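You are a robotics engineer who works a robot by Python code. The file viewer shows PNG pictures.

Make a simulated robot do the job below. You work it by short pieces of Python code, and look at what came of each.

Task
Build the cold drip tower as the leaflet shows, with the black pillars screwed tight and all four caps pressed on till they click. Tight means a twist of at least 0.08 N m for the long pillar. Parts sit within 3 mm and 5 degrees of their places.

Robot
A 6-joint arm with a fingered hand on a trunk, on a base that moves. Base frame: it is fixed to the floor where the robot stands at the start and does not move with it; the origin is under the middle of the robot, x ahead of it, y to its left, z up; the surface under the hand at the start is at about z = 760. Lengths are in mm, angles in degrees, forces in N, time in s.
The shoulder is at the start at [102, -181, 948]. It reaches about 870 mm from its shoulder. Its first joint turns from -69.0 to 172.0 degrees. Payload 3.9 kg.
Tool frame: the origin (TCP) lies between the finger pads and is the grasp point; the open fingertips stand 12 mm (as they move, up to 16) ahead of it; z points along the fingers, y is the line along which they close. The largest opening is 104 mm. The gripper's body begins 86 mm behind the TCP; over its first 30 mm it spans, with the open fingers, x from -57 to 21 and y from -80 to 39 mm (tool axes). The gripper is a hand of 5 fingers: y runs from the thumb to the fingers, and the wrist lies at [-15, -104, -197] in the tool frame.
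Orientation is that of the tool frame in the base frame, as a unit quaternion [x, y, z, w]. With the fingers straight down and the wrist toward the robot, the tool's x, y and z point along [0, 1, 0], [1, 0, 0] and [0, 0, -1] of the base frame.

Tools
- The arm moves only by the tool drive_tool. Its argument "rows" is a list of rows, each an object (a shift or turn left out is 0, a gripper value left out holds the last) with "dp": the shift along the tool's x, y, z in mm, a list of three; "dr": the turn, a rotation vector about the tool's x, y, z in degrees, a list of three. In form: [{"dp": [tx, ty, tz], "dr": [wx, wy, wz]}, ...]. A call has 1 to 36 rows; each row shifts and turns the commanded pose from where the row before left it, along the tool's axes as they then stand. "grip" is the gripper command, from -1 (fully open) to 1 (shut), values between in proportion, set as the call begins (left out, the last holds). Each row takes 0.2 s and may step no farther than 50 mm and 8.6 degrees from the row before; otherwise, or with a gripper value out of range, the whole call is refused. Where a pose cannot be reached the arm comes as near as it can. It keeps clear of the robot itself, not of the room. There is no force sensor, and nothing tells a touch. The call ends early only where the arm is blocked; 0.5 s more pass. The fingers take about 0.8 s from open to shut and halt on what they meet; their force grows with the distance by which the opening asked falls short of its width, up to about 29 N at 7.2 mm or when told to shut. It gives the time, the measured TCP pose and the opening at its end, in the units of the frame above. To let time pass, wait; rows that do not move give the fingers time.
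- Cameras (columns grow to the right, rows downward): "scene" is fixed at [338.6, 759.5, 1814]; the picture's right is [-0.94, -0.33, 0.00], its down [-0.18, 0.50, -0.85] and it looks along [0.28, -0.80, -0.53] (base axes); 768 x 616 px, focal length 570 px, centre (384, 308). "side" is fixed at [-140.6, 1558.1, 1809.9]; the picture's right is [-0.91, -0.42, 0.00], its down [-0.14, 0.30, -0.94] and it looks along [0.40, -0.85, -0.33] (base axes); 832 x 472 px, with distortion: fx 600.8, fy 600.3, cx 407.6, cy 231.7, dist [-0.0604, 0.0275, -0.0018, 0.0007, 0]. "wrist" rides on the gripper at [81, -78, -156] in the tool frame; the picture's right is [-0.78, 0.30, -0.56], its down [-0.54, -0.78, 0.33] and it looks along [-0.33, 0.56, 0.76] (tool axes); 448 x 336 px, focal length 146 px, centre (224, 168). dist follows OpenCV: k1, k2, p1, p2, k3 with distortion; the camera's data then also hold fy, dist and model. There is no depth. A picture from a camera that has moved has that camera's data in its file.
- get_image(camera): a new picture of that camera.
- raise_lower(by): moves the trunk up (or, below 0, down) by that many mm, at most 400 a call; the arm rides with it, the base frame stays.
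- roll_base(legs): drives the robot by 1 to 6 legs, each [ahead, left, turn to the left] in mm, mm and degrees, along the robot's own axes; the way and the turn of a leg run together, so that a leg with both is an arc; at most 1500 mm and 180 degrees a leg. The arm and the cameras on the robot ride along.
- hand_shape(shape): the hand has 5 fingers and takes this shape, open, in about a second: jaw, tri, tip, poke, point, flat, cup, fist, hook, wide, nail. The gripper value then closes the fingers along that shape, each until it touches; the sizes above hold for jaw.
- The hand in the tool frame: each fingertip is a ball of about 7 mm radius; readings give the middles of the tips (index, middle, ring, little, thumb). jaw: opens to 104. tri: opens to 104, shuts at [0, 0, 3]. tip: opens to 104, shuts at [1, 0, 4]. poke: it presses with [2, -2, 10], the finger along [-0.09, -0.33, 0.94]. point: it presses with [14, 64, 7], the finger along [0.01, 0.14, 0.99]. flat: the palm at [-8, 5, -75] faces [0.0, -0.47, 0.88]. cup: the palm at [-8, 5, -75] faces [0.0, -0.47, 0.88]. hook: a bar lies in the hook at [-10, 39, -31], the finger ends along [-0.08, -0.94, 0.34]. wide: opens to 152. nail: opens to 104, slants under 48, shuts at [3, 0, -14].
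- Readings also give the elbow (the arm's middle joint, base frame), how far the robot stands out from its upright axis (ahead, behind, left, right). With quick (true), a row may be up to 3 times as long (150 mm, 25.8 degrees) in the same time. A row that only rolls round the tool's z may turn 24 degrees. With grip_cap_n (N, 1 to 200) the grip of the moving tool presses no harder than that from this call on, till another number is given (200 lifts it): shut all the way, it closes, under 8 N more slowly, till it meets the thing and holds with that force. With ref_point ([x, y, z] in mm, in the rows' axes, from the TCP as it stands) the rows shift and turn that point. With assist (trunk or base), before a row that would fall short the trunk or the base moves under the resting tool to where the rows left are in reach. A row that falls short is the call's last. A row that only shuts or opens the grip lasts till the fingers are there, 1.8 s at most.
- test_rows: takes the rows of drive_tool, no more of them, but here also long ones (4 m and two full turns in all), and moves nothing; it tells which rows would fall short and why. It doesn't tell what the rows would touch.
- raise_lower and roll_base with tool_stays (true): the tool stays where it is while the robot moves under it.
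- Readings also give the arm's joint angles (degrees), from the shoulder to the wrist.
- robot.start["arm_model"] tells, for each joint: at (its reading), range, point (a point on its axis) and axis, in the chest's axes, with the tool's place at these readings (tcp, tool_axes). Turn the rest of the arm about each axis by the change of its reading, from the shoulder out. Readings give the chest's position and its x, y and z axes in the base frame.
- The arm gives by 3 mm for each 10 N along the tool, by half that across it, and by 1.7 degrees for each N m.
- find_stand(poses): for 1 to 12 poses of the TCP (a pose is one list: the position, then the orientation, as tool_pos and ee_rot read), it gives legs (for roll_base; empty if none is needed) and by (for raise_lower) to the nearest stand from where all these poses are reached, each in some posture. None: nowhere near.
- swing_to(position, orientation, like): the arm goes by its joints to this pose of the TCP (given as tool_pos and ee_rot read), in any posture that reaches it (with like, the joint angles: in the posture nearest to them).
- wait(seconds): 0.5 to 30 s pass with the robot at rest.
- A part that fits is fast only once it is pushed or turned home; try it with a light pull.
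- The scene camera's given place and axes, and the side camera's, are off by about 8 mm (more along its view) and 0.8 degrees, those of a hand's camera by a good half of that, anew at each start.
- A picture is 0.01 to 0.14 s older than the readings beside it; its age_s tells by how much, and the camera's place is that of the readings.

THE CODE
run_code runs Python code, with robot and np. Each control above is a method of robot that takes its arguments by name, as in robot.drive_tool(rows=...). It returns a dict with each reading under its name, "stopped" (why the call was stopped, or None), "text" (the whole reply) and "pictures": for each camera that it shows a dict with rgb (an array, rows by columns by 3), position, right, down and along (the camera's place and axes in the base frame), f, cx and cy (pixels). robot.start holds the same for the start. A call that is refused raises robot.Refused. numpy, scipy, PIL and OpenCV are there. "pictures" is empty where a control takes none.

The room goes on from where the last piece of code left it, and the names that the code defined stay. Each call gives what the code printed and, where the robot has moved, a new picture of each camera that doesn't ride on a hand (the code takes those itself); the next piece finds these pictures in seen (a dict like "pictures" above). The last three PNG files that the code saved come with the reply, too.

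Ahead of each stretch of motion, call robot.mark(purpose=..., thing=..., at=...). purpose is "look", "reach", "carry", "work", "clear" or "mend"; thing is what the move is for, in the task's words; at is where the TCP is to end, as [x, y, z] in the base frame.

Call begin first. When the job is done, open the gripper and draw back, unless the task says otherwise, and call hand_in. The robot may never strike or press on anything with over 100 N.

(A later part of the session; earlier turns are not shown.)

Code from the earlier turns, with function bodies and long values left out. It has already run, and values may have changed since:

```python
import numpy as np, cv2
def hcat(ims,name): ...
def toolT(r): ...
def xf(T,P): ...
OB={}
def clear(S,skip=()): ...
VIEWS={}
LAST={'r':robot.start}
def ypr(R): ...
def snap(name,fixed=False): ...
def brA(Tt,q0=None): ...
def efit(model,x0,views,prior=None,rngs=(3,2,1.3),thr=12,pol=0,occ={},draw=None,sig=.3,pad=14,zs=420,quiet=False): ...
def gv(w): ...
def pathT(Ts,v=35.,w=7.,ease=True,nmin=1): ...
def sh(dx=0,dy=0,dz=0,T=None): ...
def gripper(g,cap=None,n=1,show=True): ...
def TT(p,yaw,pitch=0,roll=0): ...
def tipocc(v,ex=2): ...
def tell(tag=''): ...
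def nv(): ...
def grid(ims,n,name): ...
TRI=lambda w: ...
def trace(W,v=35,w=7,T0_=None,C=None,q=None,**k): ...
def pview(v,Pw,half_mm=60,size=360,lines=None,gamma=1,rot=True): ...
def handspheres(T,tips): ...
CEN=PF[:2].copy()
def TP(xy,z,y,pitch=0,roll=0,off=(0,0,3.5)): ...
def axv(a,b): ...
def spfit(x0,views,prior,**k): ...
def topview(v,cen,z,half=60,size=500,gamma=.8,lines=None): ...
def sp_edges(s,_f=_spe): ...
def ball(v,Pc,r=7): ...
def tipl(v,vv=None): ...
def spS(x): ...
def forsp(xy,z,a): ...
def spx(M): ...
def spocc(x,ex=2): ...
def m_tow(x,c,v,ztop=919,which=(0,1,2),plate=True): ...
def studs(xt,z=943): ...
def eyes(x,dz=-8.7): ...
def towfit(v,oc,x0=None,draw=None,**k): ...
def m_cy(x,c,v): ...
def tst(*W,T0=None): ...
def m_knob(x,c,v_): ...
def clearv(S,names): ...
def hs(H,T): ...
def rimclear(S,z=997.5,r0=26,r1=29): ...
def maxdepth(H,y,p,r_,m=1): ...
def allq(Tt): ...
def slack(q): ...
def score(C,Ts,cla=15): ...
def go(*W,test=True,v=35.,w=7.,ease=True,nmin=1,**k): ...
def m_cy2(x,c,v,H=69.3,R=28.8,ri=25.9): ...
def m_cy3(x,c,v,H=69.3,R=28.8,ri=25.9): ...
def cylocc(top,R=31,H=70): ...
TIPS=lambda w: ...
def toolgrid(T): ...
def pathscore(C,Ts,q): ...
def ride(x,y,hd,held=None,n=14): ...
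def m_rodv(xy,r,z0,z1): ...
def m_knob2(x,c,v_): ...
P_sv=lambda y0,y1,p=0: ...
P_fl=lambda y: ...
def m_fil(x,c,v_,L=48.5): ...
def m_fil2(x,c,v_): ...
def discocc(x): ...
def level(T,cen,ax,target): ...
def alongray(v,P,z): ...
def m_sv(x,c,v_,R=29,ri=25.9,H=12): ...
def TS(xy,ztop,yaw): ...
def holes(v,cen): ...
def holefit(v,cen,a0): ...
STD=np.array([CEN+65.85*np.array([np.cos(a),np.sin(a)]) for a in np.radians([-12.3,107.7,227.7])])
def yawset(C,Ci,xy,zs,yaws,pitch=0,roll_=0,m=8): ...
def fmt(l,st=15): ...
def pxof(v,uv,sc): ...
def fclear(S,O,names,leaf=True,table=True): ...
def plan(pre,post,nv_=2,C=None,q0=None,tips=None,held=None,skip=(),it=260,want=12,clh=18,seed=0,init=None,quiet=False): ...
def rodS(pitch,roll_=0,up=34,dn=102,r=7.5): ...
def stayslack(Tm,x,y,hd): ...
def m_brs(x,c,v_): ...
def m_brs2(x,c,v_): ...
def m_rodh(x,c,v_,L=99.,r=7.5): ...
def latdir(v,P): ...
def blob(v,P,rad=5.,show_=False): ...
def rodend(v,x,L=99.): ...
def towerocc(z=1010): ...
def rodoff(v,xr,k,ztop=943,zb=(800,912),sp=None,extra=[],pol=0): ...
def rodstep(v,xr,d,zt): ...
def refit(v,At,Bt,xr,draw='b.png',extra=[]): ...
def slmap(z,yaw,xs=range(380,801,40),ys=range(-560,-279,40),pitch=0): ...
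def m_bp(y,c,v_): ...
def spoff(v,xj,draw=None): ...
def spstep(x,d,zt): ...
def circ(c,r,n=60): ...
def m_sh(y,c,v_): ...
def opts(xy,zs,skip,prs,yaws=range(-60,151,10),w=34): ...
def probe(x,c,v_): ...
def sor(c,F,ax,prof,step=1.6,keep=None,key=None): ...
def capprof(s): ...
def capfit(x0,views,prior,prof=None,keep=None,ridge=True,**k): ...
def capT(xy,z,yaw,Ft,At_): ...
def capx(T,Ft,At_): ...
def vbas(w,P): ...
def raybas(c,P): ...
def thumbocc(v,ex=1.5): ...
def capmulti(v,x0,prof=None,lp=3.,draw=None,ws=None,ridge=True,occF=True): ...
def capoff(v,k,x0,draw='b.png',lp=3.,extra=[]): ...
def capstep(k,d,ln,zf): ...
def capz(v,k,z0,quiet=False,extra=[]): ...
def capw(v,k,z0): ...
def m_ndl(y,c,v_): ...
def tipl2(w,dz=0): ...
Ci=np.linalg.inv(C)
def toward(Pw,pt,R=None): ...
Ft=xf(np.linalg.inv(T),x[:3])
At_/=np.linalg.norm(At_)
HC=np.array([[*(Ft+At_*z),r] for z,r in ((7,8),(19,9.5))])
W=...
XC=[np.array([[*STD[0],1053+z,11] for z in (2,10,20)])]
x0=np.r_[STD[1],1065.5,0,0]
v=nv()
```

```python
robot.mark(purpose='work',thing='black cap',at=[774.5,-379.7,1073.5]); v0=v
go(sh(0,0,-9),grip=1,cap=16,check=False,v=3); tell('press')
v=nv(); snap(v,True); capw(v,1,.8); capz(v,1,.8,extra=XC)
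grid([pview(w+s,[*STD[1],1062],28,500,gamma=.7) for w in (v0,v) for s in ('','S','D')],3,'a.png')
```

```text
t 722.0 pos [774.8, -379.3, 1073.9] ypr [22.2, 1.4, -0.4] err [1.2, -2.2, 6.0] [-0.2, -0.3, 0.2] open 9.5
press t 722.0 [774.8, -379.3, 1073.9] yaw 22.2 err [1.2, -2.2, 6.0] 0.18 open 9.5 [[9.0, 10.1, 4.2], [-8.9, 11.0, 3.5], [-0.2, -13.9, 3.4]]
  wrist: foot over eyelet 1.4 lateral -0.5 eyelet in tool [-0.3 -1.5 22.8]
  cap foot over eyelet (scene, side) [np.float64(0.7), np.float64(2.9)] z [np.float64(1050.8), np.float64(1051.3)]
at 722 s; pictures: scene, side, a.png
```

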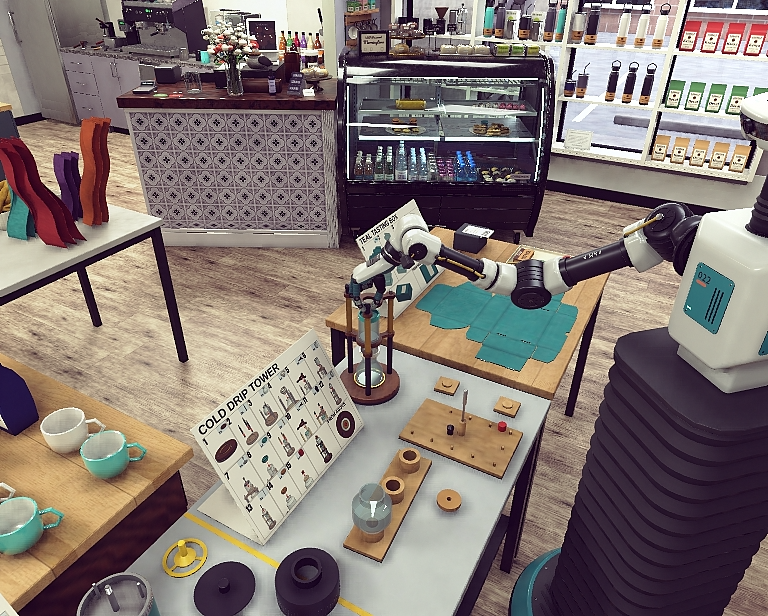

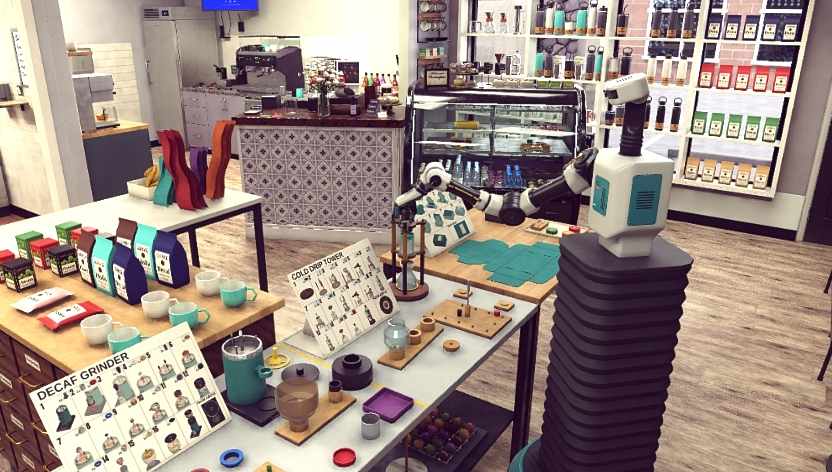

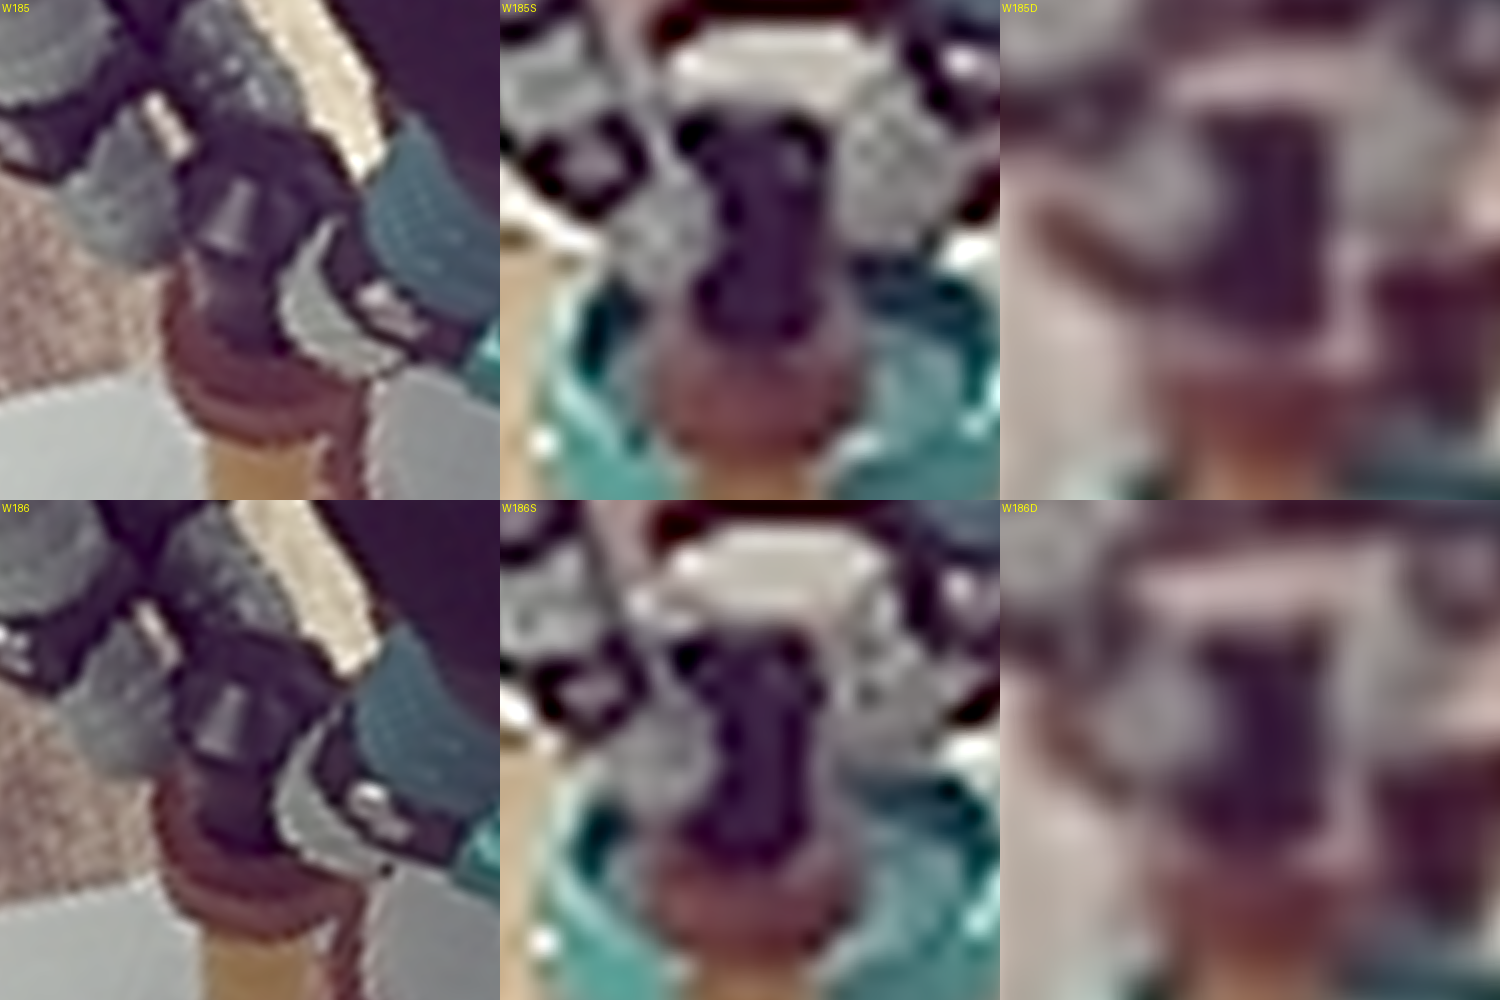

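```python
v0=v; go(sh(0,0,9.5),grip=1,cap=11,check=False,v=5); tell('pull')
v=nv(); snap(v,True); capw(v,1,1.5); capz(v,1,1.5,extra=XC)
def spz(w):
    oc=np.vstack([tipocc(w)]+[[[*STD[k],1053+z,11] for z in (2,10,20)] for k in range(3)])
    xs=spfit([*CEN,1051.5,-12.2,0,0],[w+'S',w+'D'],[3,3,3,1,3,3],occ={w+s:oc for s in 'SD'},quiet=True); print('  spider',w,xs.round(1),'eyelets',eyes(xs,0)[:,2].round(1)); return xs
spz(v0); spz(v)
grid([pview(w+s,[*STD[1],1062],28,500,gamma=.7) for w in (v0,v) for s in ('','S','D')],3,'a.png')
```

```text
t 723.1 pos [774.2, -379.0, 1075.7] ypr [22.2, 0.9, -0.3] err [0.6, -1.9, -1.7] [-0.2, 0.2, 0.2] open 9.4
pull t 723.1 [774.2, -379.0, 1075.7] yaw 22.2 err [0.6, -1.9, -1.7] 0.18 open 9.4 [[9.0, 10.1, 4.2], [-8.3, 10.9, 4.3], [0.4, -14.8, 3.0]]
  wrist: foot over eyelet 2.2 lateral -0.4 eyelet in tool [-1.  -0.4 24.5]
  cap foot over eyelet (scene, side) [np.float64(1.6), np.float64(-0.1)] z [np.float64(1052.5), np.float64(1051.0)]
  spider W186 [ 796.1 -443.9 1049.5  -12.3   -0.6    0.2] eyelets [1050.2 1049.1 1049.2]
  spider W187 [ 794.9 -443.8 1050.7  -11.6   -0.2   -0.6] eyelets [1050.8 1051.2 1050.1]
at 723 s; pictures: scene, side, a.png
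```

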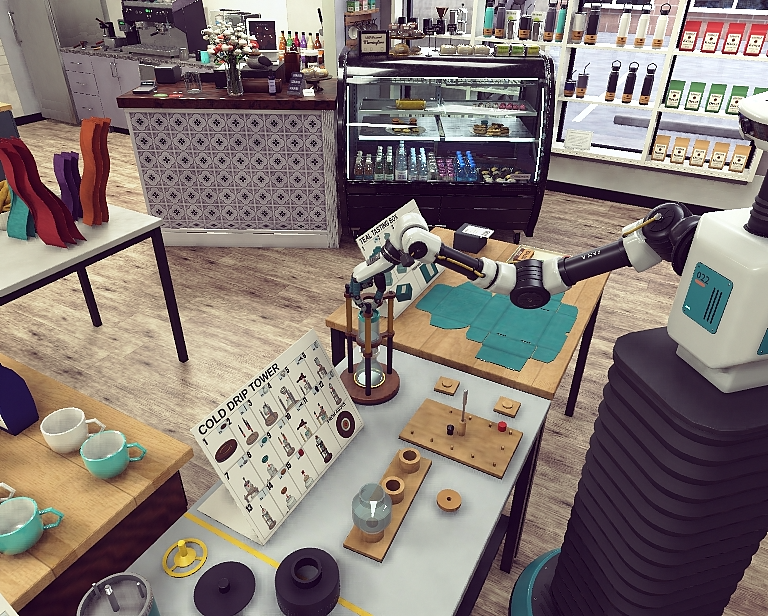

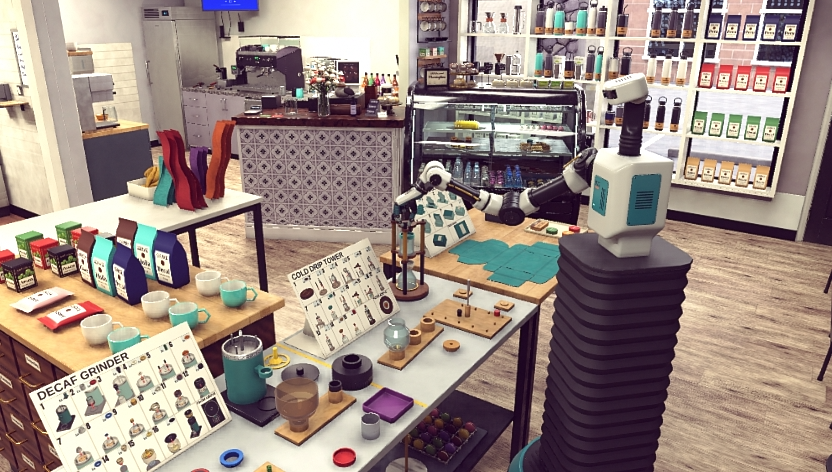

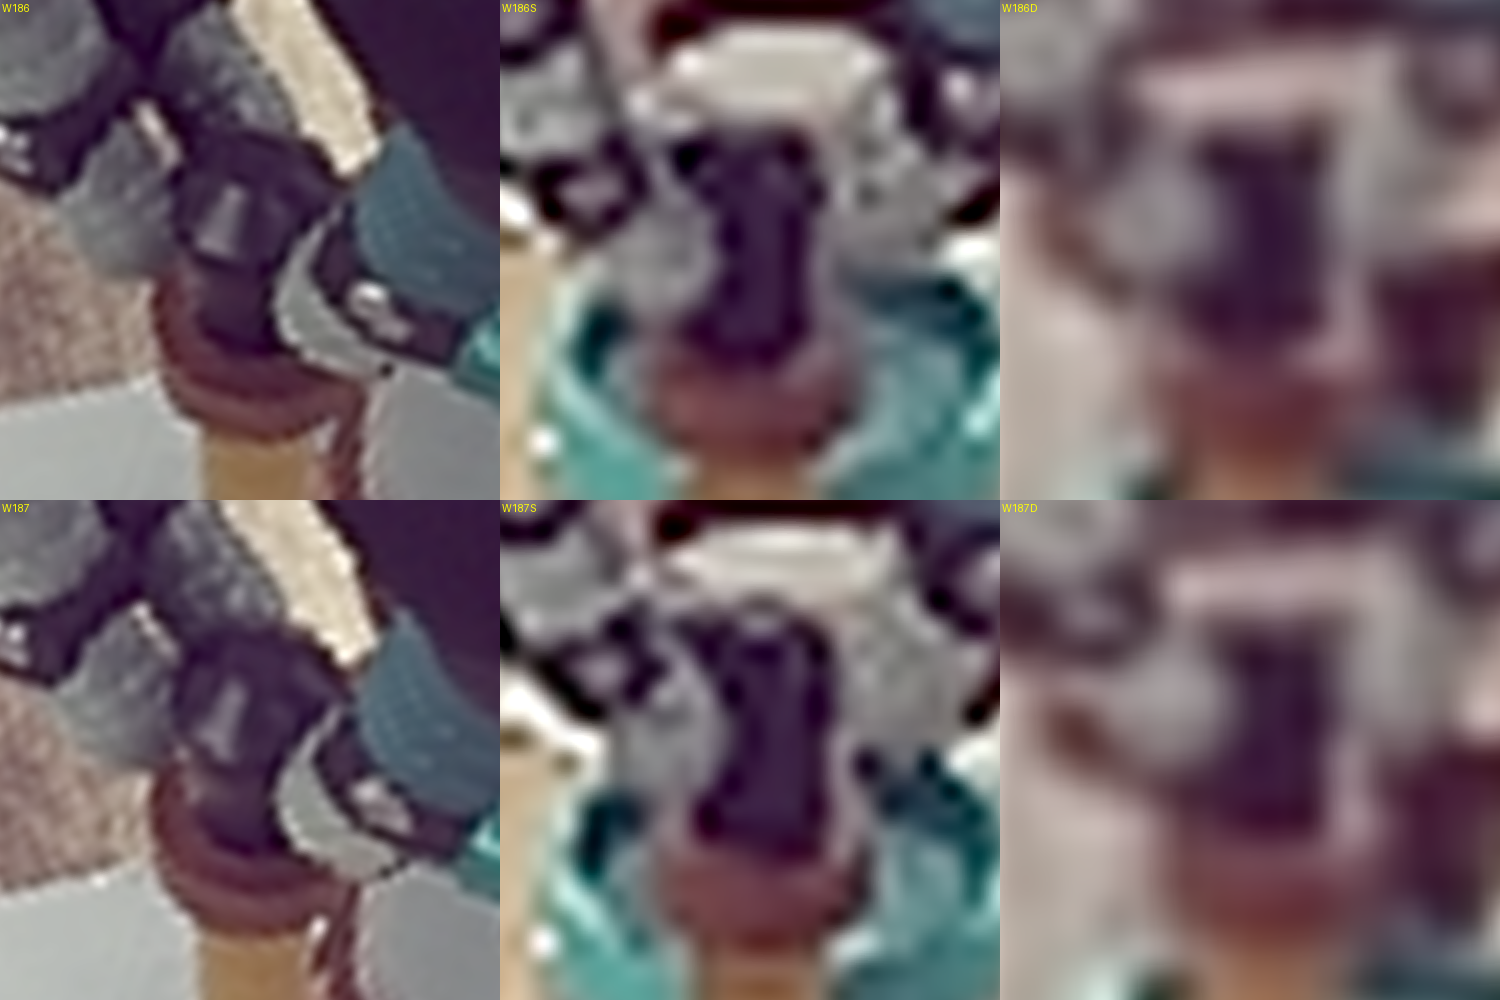

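```python
go(sh(0,0,2.6),check=False,v=3); tell('pull')
v=nv(); snap(v,True); capw(v,1,1.5); capz(v,1,1.5,extra=XC); spz(v)
grid([pview(w+s,[*STD[1],1062],28,500,gamma=.7) for w in (v0,v) for s in ('','S','D')],3,'a.png')
```

```text
t 724.1 pos [774.0, -379.2, 1079.3] ypr [22.2, 0.9, -0.3] err [0.4, -2.1, -0.7] [-0.3, 0.1, 0.2] open 10.4
pull t 724.1 [774.0, -379.2, 1079.3] yaw 22.2 err [0.4, -2.1, -0.7] 0.18 open 10.4 [[9.0, 10.1, 4.2], [-8.3, 10.9, 4.3], [0.4, -14.8, 3.0]]
  wrist: foot over eyelet 2.4 lateral -0.1 eyelet in tool [-2.   0.3 26. ]
  cap foot over eyelet (scene, side) [np.float64(1.9), np.float64(0.9)] z [np.float64(1053.7), np.float64(1052.5)]
  spider W188 [ 794.9 -443.6 1052.7  -13.     0.4   -0.2] eyelets [1052.2 1053.  1052.8]
at 724 s; pictures: scene, side, a.png
```

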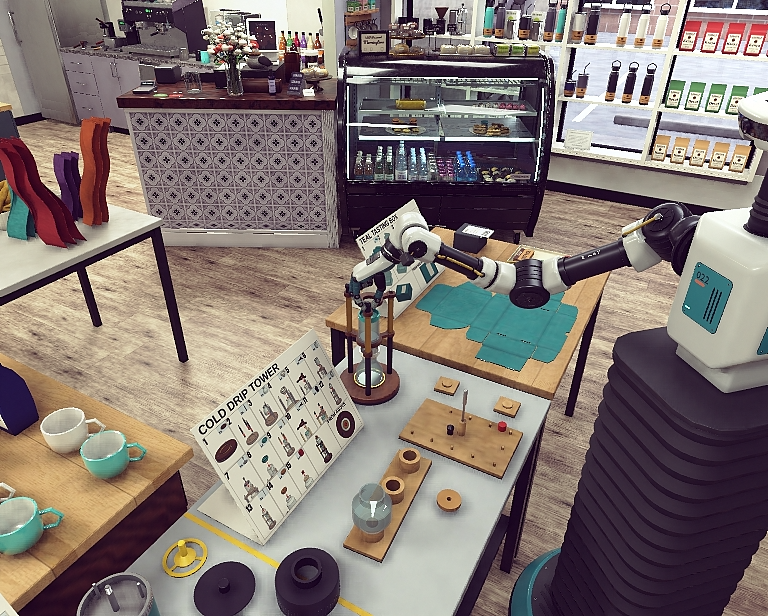

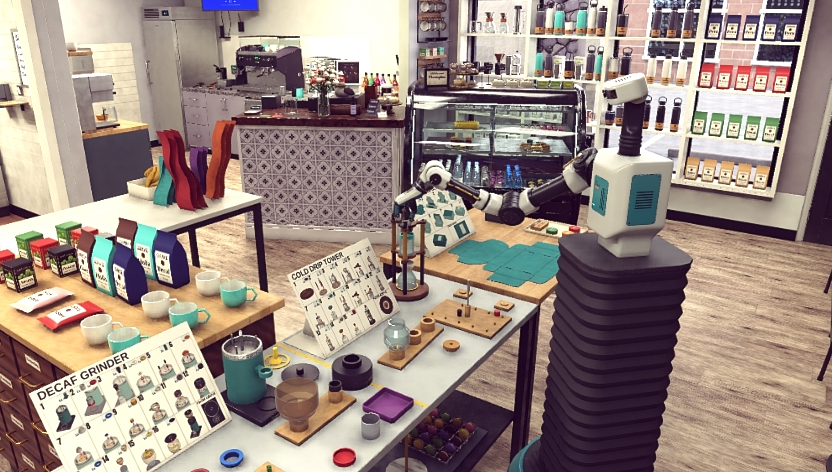

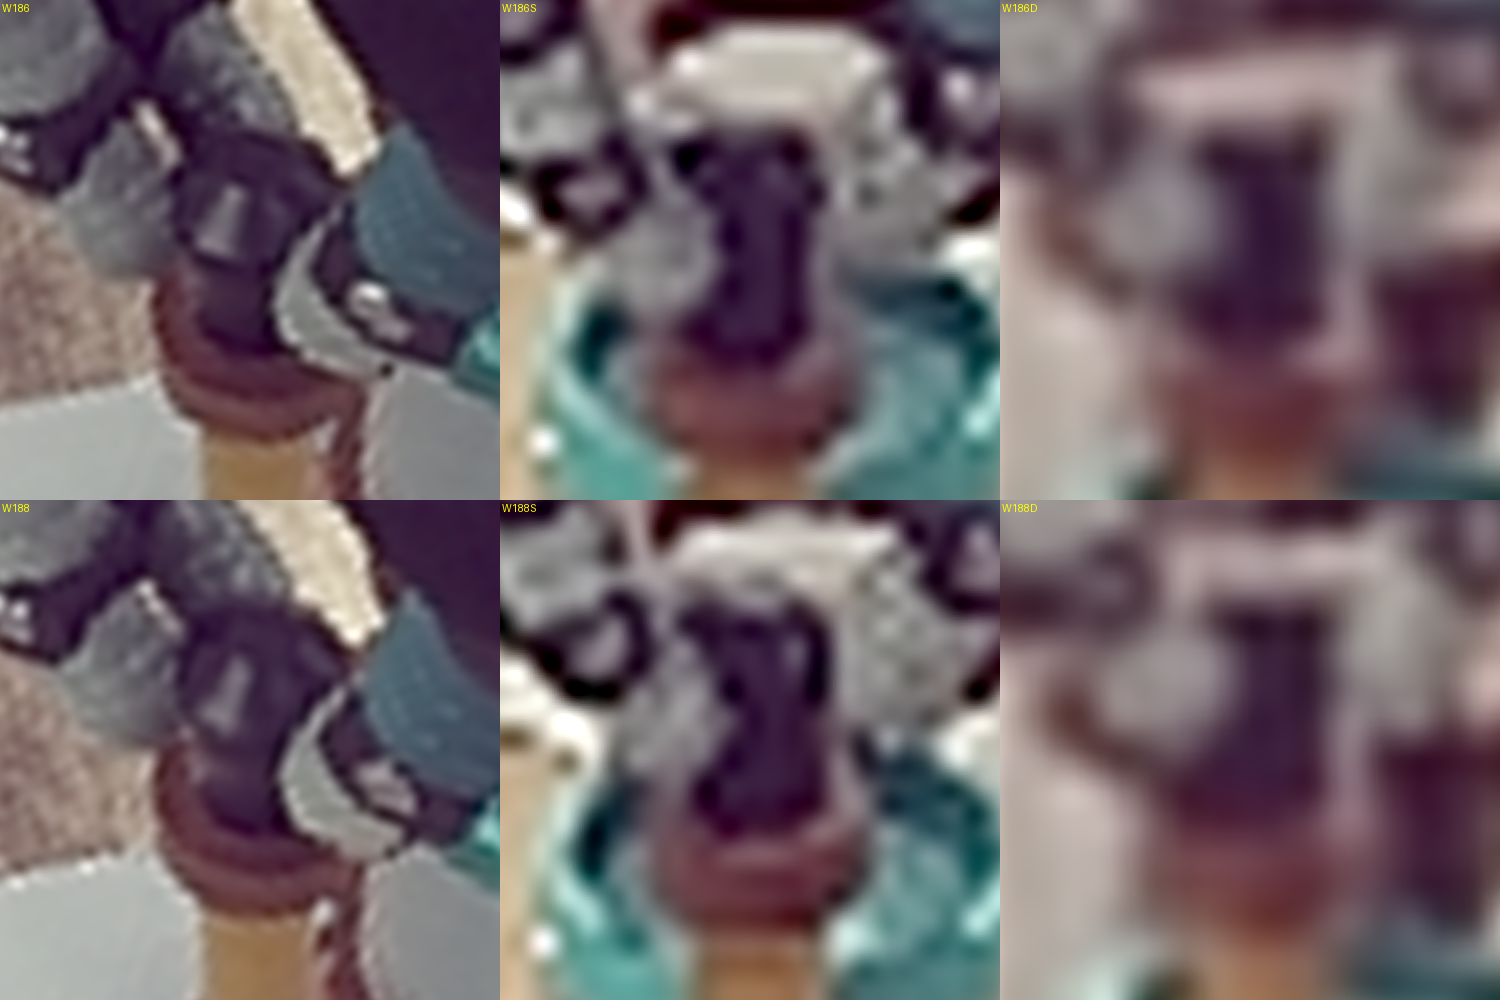

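```python
go(sh(0,0,-6),check=False,v=3); tell('back'); v=nv(); snap(v,True); spz(v)
OB['capA']=[*STD[1],9.5,1078.]
# needle and cap from the near hand pictures
for w in ('W163','W137','W145'):
    y=efit(m_ndl,[496.6,-328.5,0,0,2.5,5],[w],prior=[3,3,.4,.4,.2,.2],thr=6,rngs=(4,2.5,1.5),occ={w:tipocc(w)})
for w in ('W163','W164','W137'): capfit([526,-322,768.5,0,0],[w],[4,4,.5,.1,.1],rngs=(4,2.5,1.5,1.2),ridge=False)
K2=(526.3,-322.6)
for yaw in (80,90,100):
    for ro in (6,8,10):
        cs=[clear(handspheres(TP(K2,z,yaw,0,ro,off=(0,.8,5.3)),TRI(30)),skip=('k2',)) for z in (787,805,825,860,900)]
        print(yaw,ro,[(round(c[0]),c[1]) for c in cs],round(slack(brA(Ci@TP(K2,825,yaw,0,ro)))))
```

```text
t 725.0 pos [775.2, -377.9, 1073.9] ypr [22.2, 1.2, -0.3] err [1.6, -0.8, -0.1] [-0.2, -0.1, 0.2] open 11.0
back t 725.0 [775.2, -377.9, 1073.9] yaw 22.2 err [1.6, -0.8, -0.1] 0.18 open 11.0 [[7.9, 9.8, 4.2], [-8.3, 10.9, 4.3], [1.2, -14.8, 1.6]]
  spider W189 [ 795.2 -443.3 1049.8  -12.1   -0.4    0.3] eyelets [1050.4 1049.4 1049.7]
[497.31, -329.46, -0.02, 0.02, 2.97, 4.97] sd [0.94, 3.33, 0.18, 0.57, 0.15, 0.22] {'W163': (46, 0.13)}
[498.18, -327.41, 0.01, -0.03, 2.83, 4.83] sd [3.6, 2.59, 0.49, 0.36, 0.17, 0.26] {'W137': (48, 0.12)}
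[497.16, -326.39, -0.0, -0.03, 2.84, 4.88] sd [4.23, 1.05, 0.58, 0.21, 0.15, 0.17] {'W145': (48, 0.13)}
[525.0, -321.68, 768.77, -0.0, 0.02] sd [0.22, 0.36, 0.77, 0.15, 0.15] {'W163': (58, 0.06)}
[525.07, -321.51, 768.21, 0.01, -0.01] sd [0.21, 0.36, 0.67, 0.15, 0.15] {'W164': (62, 0.07)}
[527.95, -320.39, 768.74, 0.02, 0.0] sd [0.38, 0.19, 0.78, 0.15, 0.15] {'W137': (58, 0.07)}
80 6 [(12, 'nhold'), (12, 'nhold'), (15, 'needle'), (18, 'needle'), (18, 'needle')] 32
80 8 [(12, 'nhold'), (12, 'nhold'), (16, 'nhold'), (18, 'needle'), (18, 'needle')] 32
80 10 [(13, 'nhold'), (13, 'nhold'), (16, 'nhold'), (18, 'needle'), (18, 'needle')] 32
90 6 [(14, 'needle'), (14, 'needle'), (15, 'needle'), (20, 'needle'), (20, 'needle')] 31
90 8 [(16, 'nhold'), (16, 'nhold'), (19, 'needle'), (20, 'needle'), (20, 'needle')] 31
90 10 [(16, 'nhold'), (16, 'nhold'), (20, 'nhold'), (20, 'needle'), (20, 'needle')] 31
100 6 [(13, 'nhold'), (13, 'nhold'), (14, 'needle'), (16, 'needle'), (16, 'needle')] 30
100 8 [(13, 'nhold'), (13, 'nhold'), (17, 'needle'), (17, 'needle'), (17, 'needle')] 28
100 10 [(13, 'nhold'), (13, 'nhold'), (17, 'needle'), (17, 'needle'), (17, 'needle')] 26
at 725 s; pictures: scene, side
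```

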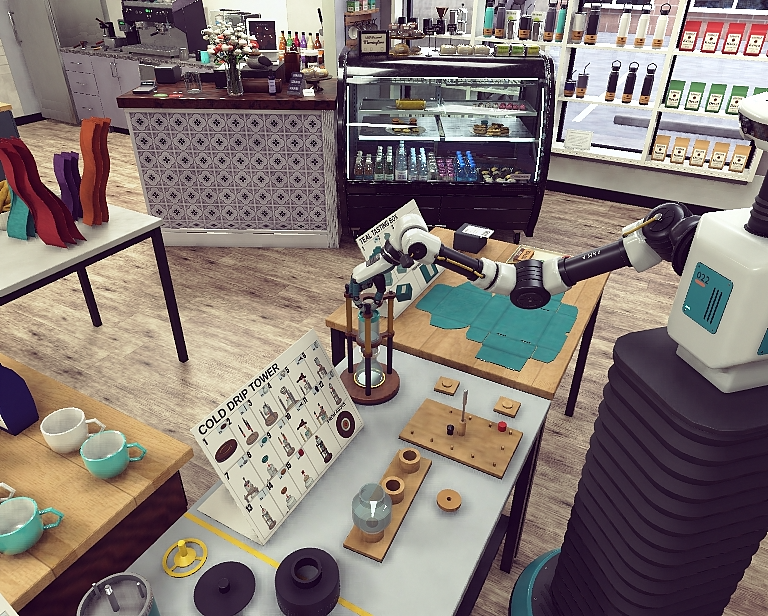

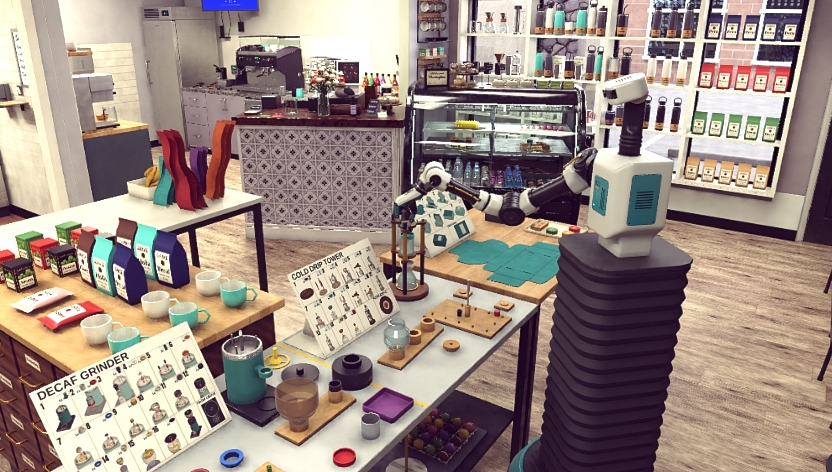

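```python
OB['needle']=[497.3,-327.5,5.5,916.]; K2=(526.,-321.8); OB['k2']=[*K2,9.5,796.]
Tup=sh(0,0,32); Th=TP((K2[0]+4,K2[1]+1),816,93,0,7,off=(0,.8,5.3))
W=plan([Tup],[TP((K2[0]+30,K2[1]+5),865,90,0,7),Th],nv_=2,tips=TRI(32),init=[(710,-355,1080,40),(610,-325,950,75)],want=12,it=250,clh=24)
Ts=pathT(W,15,4,False); sl=[round(slack(brA(Ci@T))) for T in Ts]; print(sl); assert min(sl)>7
cl=[clear(handspheres(T,TRI(32))) for T in Ts]; print([(round(c[0]),c[1]) for c in cl[::2]]); assert min(c[0] for c in cl[3:])>11
robot.mark(purpose='clear',thing='black cap',at=Tup[:3,3].round(1).tolist())
gripper(gv(32),show=False); tell('open')
robot.mark(purpose='reach',thing='black cap',at=TP(K2,787.2,93,0,7,off=(0,.8,5.3))[:3,3].round(1).tolist())
go(*W,skip=('capA','e2A','bA','bAs','arm2A'),v=34); tell('hover')
v=nv(); snap(v,True); NO=np.array([[497.3,-327.5,z,r] for z,r in [(z,11.5) for z in range(772,812,6)]+[(z,5) for z in range(816,870,4)]+[(z,7) for z in range(870,916,4)]])
x=capfit([*K2,768.5,0,0],[v],[4,4,.5,.1,.1],rngs=(4,2.5,1.5,1.2),occ={v:np.vstack([tipocc(v),NO])},draw='b.png',ridge=False)
P=xf(VIEWS[v][1]['T'],[0,0,-30]); hcat([pview(v+s,P,110,500,gamma=.7) for s in ('','S','D')],'a.png')
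spz(v); capz(v,1,.8,extra=XC); capz(v,0,.8)
```

```text
plan [[722, -334, 1089, 36], [650, -335, 994, 59]] [np.float64(13.0), np.float64(29.8), (23.6, 'capA'), np.int64(9)]
[32, 31, 30, 30, 30, 30, 32, 33, 34, 35, 36, 37, 37, 37, 37, 36, 36, 35, 34, 33, 32, 31, 31, 32, 32, 31, 30]
[(18, 'capA'), (26, 'capA'), (39, 'capA'), (33, 'capA'), (35, 'capA'), (45, 'capA'), (57, 'e2A'), (74, 'e2A'), (92, 'e2A'), (80, 'needle'), (65, 'needle'), (49, 'needle'), (35, 'needle'), (19, 'k2')]
open t 726.5 [774.1, -379.8, 1073.2] yaw 22.0 err [0.5, -2.7, -0.8] 0.02 open 32.8 [[8.0, 23.3, 4.6], [-7.7, 23.2, 3.8], [0.0, -23.8, 3.2]]
sim: n 15 ik True margin 30 elbow 75 arm 63 e2B hand 19 k2  qend [11.0, 27.0, 0.0, 80.0, 63.0, -81.0, -63.0]
t 730.7 pos [533.0, -323.3, 820.2] ypr [92.8, 0.1, 7.0] err [2.3, -1.7, -1.1] [0.1, -0.0, -0.2] open 32.4
hover t 730.7 [533.0, -323.3, 820.2] yaw 92.8 err [2.3, -1.7, -1.1] -0.25 open 32.4 [[8.0, 23.3, 4.6], [-7.7, 23.2, 3.8], [0.0, -23.8, 3.2]]
[526.47, -318.82, 768.69, -0.0, 0.02] sd [0.23, 0.35, 0.75, 0.15, 0.15] {'W190': (58, 0.08)}
  spider W190 [ 794.8 -442.3 1050.6  -12.1   -0.3    0.3] eyelets [1051.  1050.2 1050.7]
  cap foot over eyelet (scene, side) [np.float64(1.1), np.float64(3.3)] z [np.float64(1051.5), np.float64(1053.6)]
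  cap foot over eyelet (scene, side) [np.float64(0.9), np.float64(-1.1)] z [np.float64(1051.6), np.float64(1049.6)]
at 731 s; pictures: scene, side, b.png, a.png
```

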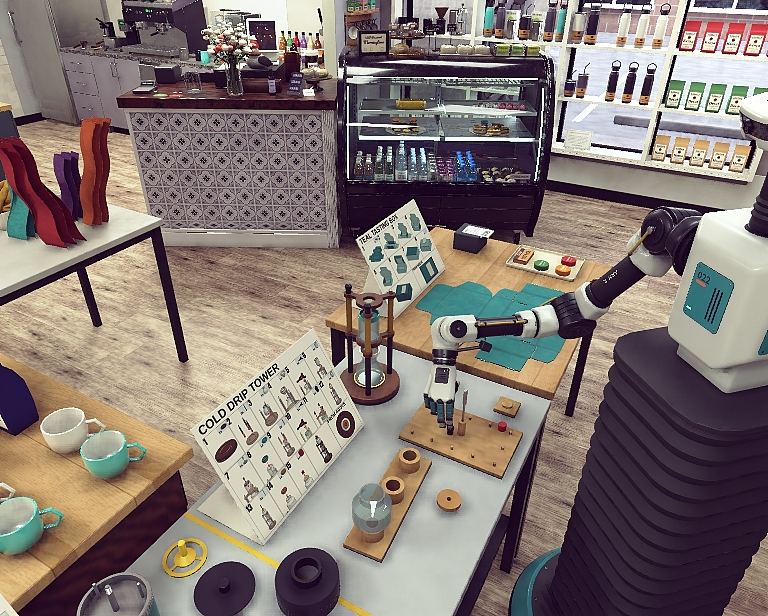

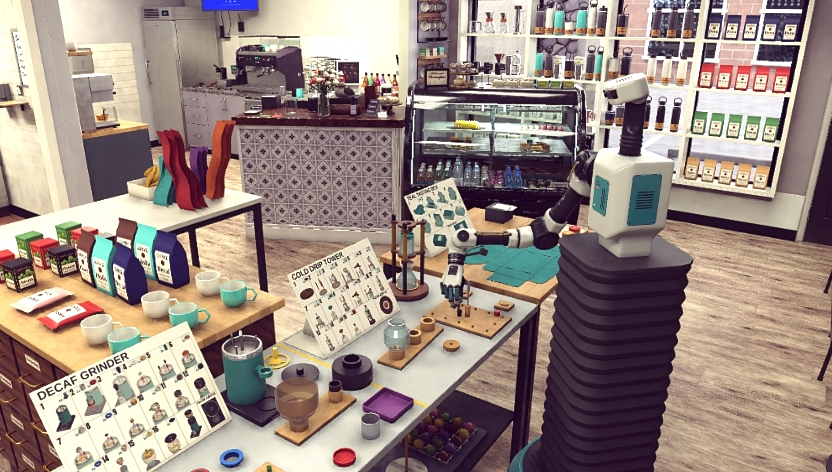

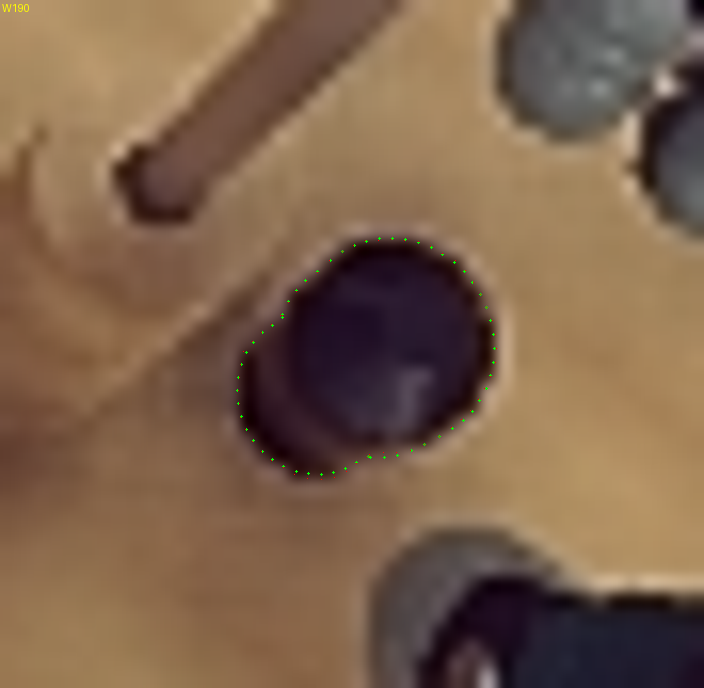

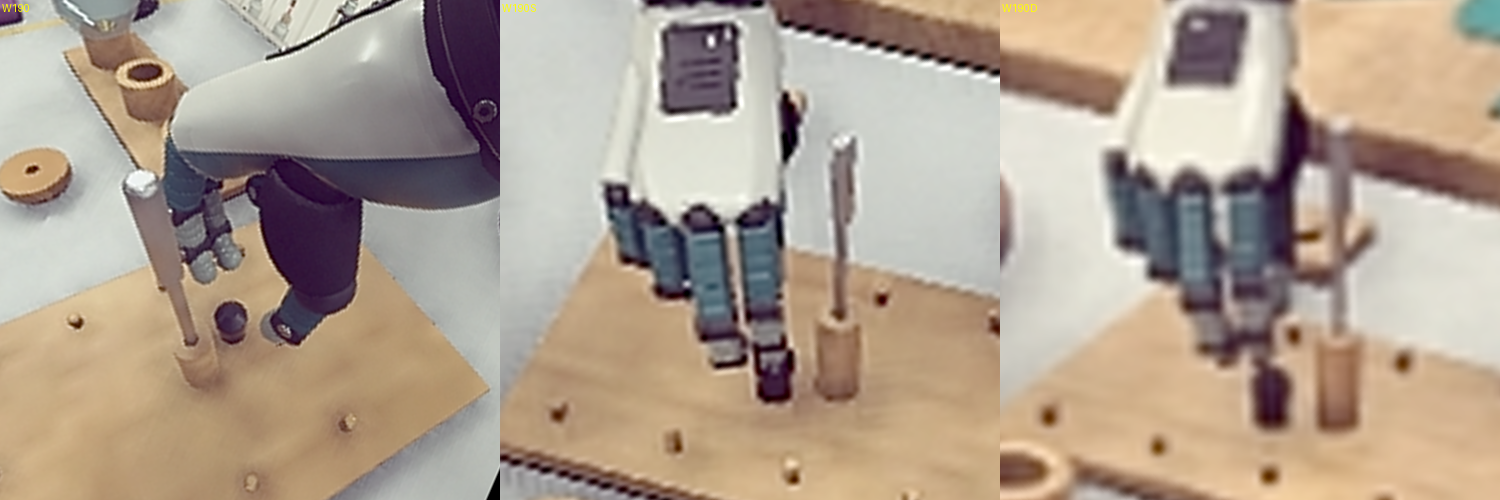

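```python
Tg=toward(x[:3]+[0,0,18.7],[0,.6,5.3]); print(Tg[:3,3].round(1))
go(Tg,grip=gv(28),skip=('k2',),v=15); tell('down')
v=nv(); snap(v,True); x=capfit(x,[v],[4,4,.5,.1,.1],rngs=(4,2.5,1.5,1.2),occ={v:np.vstack([tipocc(v),NO])},draw='b.png',ridge=False); p=xf(np.linalg.inv(toolT(LAST['r'])),x[:3]+[0,0,18.7]); print('head in tool',p.round(1))
P=xf(VIEWS[v][1]['T'],[0,0,8]); hcat([pview(v+s,P,40,500,lines=tipl2(v+s),gamma=.7) for s in ('','S','D')],'a.png')
```

```text
[ 524.8 -317.7  793.7]
sim: n 4 ik True margin 34 elbow 75 arm 75 needle hand 13 nhold  qend [12.0, 25.0, 0.0, 75.0, 61.0, -79.0, -66.0]
t 732.1 pos [525.2, -319.4, 792.9] ypr [92.8, 0.1, 7.0] err [0.4, -1.7, -0.8] [0.1, -0.0, -0.2] open 27.9
down t 732.1 [525.2, -319.4, 792.9] yaw 92.8 err [0.4, -1.7, -0.8] -0.25 open 27.9 [[7.8, 20.6, 4.1], [-7.5, 20.7, 3.8], [-0.6, -21.4, 3.8]]
[525.74, -318.31, 768.74, 0.02, 0.02] sd [0.28, 0.36, 0.69, 0.15, 0.15] {'W191': (50, 0.14)}
head in tool [-1.3  1.1  5.4]
at 732 s; pictures: scene, side, b.png, a.png
```

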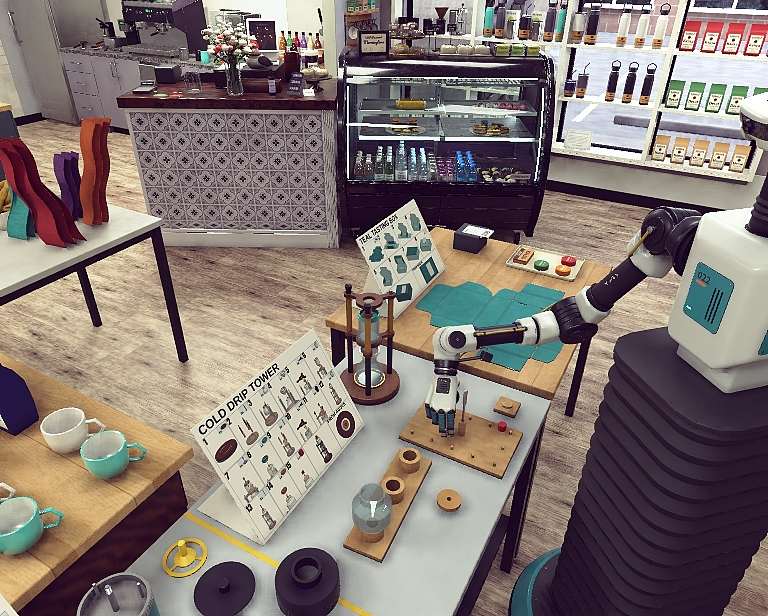

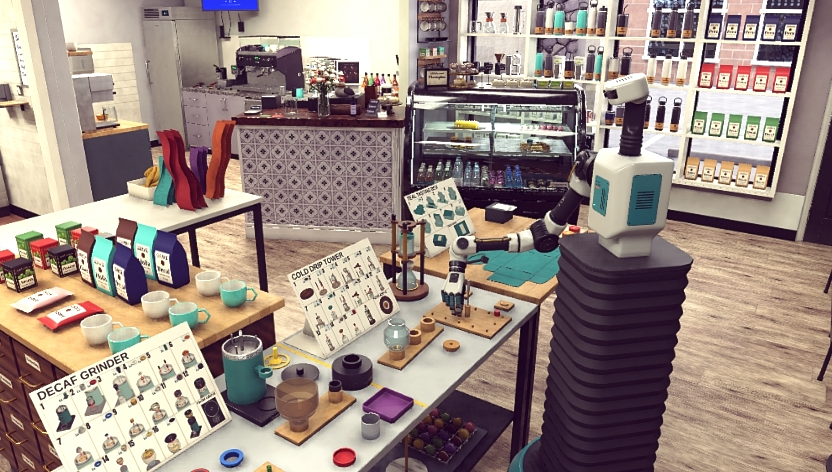

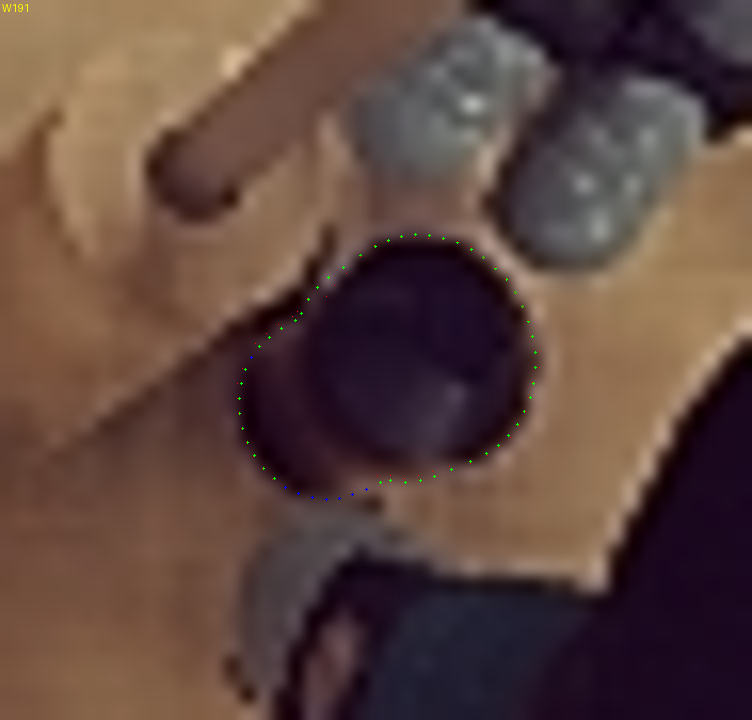

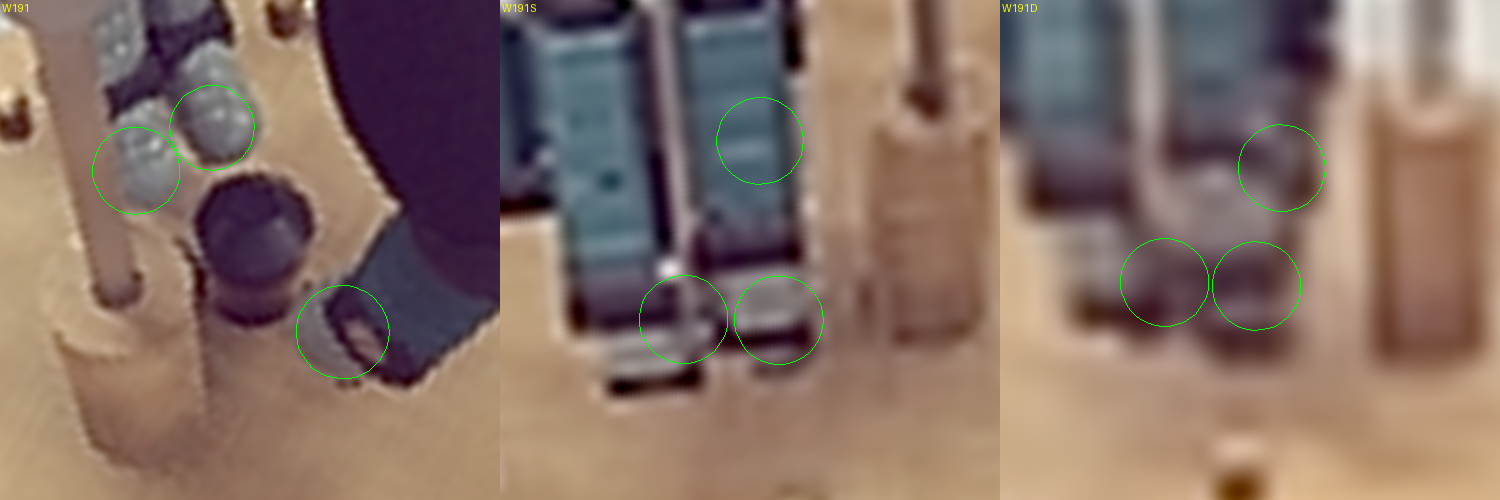

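```python
gripper(1,12,show=False); tell('grip')
v=nv(); snap(v,True); x=capfit(x,[v],[2,2,.5,4,4],rngs=(3,2,1.5,1.2),occ={v:np.vstack([tipocc(v),NO])},draw='b.png'); T=toolT(LAST['r'])
Ft=xf(np.linalg.inv(T),x[:3]); At_=T[:3,:3].T@axv(x[3],x[4]); print('foot in tool',Ft.round(1),'axis',np.degrees(At_[:2]).round(1))
HC=np.array([[*(Ft+At_*z),r] for z,r in ((7,8),(19,9.5))])
ThB=capT(STD[2],1070,20,Ft,At_); print(ThB[:3,3].round(1),ypr(ThB[:3,:3]).round(1))
Tl=sh(0,0,14); Tl2=sh(30,5,60)
W=plan([Tl,Tl2],[sh(0,0,10,ThB),ThB],nv_=2,held=HC,skip=('k2',),init=[(620,-360,960,66),(700,-440,1085,35)],it=300,clh=22,want=12)
Ts=pathT(W,15,4,False); sl=[round(slack(brA(Ci@T))) for T in Ts]; print(sl)
trace(W,held=HC,skip=('bBs','k2'))
```

```text
grip t 733.2 [525.0, -319.4, 792.9] yaw 92.8 err [0.2, -1.7, -0.8] -0.25 open 14.2 [[8.5, 13.9, 3.7], [-9.5, 12.5, 3.8], [0.8, -13.9, 2.2]]
[524.81, -316.72, 768.97, 3.57, -0.36] sd [1.0, 1.32, 0.84, 3.01, 4.07] {'W192': (31, 0.22)}
foot in tool [-2.9  2.7 23.8] axis [ 3.4 -0.5]
[ 748.4 -490.3 1093.9] [20.  -0.5  3.4]
plan [[601, -367, 955, 69], [701, -446, 1072, 34]] [np.float64(13.8), np.float64(20.9), (16.0, 'bBs'), np.int64(10)]
[29, 30, 30, 30, 30, 30, 31, 33, 35, 38, 37, 35, 32, 30, 28, 27, 25, 24, 23, 22, 21, 21, 21, 21, 21, 21, 22, 23, 23, 24]
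sim: n 15 ik True margin 30 elbow 79 arm 63 e2B hand 10 nhold held 13 nhold qend [26.0, 56.0, 0.0, 82.0, 51.0, -75.0, 9.0]
   [(26, 78, -80), (28, 79, -85), (38, 89, -79), (47, 96, -71), (55, 97, -67), (59, 94, -68), (58, 88, -73), (55, 82, -74)]
at 733 s; pictures: scene, side, b.png
```

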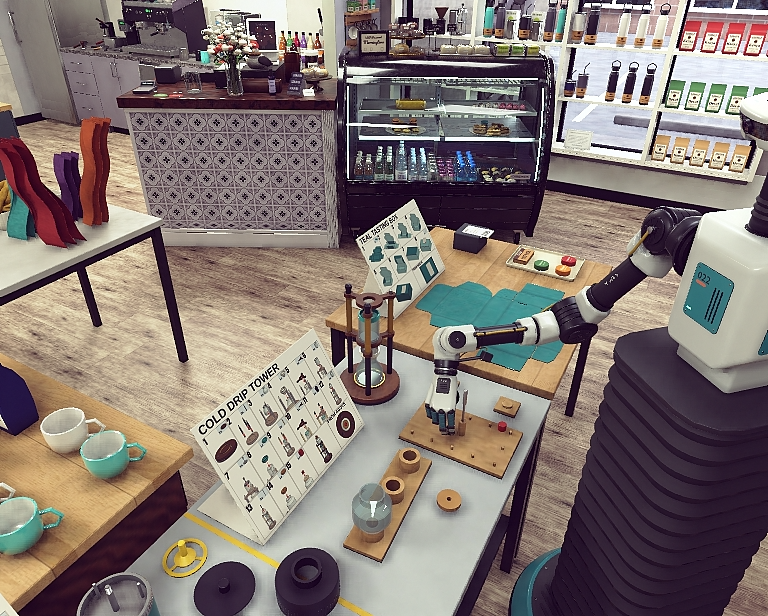

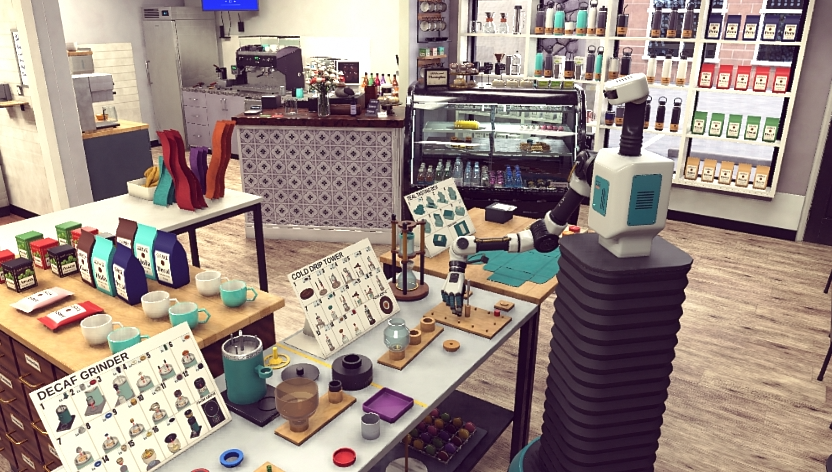

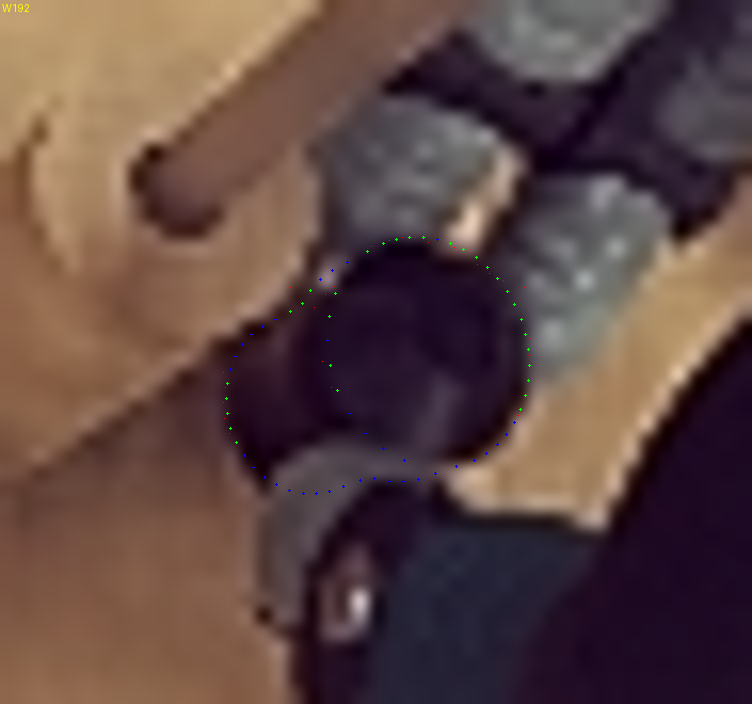

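```python
Ft=xf(np.linalg.inv(T),[525.5,-318.,768.7]); At_=T[:3,:3].T@np.array([0,0,1.]); del OB['k2']
ThB=capT(STD[2]+np.array([-1.,1.5]),1070,20,Ft,At_); W=[W[1],W[2],W[3],sh(0,0,10,ThB),ThB]
W[1]=TT(W[1][:3,3],69,0,7); W[2]=TT(W[2][:3,3]+[0,0,10],34,0,7)
Ts=pathT(W,15,4,False); sl=[round(slack(brA(Ci@T))) for T in Ts]; assert min(sl)>10
robot.mark(purpose='carry',thing='black cap',at=capT(STD[2],1050.5,20,Ft,At_)[:3,3].round(1).tolist())
go(sh(0,0,13),check=False,v=8,ease=False)
go(*W,held=HC,v=34,minc=0); tell('hover')
v=nv(); snap(v,True); x0=capx(toolT(LAST['r']),Ft,At_); print(x0.round(1))
XC=[np.array([[*STD[k],1053+z,11] for z in (2,10,20) for k in (0,1)])]
d,ln=capoff(v,2,x0+[0,0,.5,0,0],extra=XC)
hcat([pview(w,[*STD[2],1070],32,500,gamma=.7) for w in (v,v+'S',v+'D')],'a.png')
```

```text
t 734.2 pos [525.0, -320.6, 807.0] ypr [92.8, 0.1, 7.0] err [0.2, -2.9, 0.3] [0.1, -0.0, -0.2] open 13.2
sim: n 15 ik True margin 30 elbow 78 arm 61 e2B hand 18 nhold held 6 bBs qend [26.0, 57.0, 0.0, 81.0, 55.0, -73.0, 9.0]
t 737.8 pos [749.3, -492.2, 1094.0] ypr [20.1, 0.2, 7.0] err [0.6, -3.0, -0.2] [0.0, -0.1, 0.1] open 13.3
hover t 737.8 [749.3, -492.2, 1094.0] yaw 20.1 err [0.6, -3.0, -0.2] 0.07 open 13.3 [[8.3, 12.7, 4.0], [-7.4, 11.4, 4.1], [0.1, -13.7, 1.8]]
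[ 750.8 -492.3 1069.8   -0.1   -0. ]
[2.86, 2.02, -2.02, -1.16, -0.32, -0.46, 0.05, 0.06] sd [2.09, 2.58, 0.88, 0.61, 0.38, 0.44, 0.47, 0.54] {'W193': (35, 0.16), 'W193S': (46, 0.12), 'W193D': (47, 0.09)}
   W193 dir -108 lat by eyelet -0.64 by stud -4.92 up 8.96
   W193S dir -162 lat by eyelet -0.10 by stud -0.17 up 17.03
   W193D dir -156 lat by eyelet -0.34 by stud -0.05 up 19.10
  foot from eyelet top [ 0.1  0.6 20.4] res [-0.2  0.7  0.5 -0.5  0.2 -0. ] sd [0.3 0.3 0.6] lean [2.9 2. ]
at 738 s; pictures: scene, side, b.png, a.png
```

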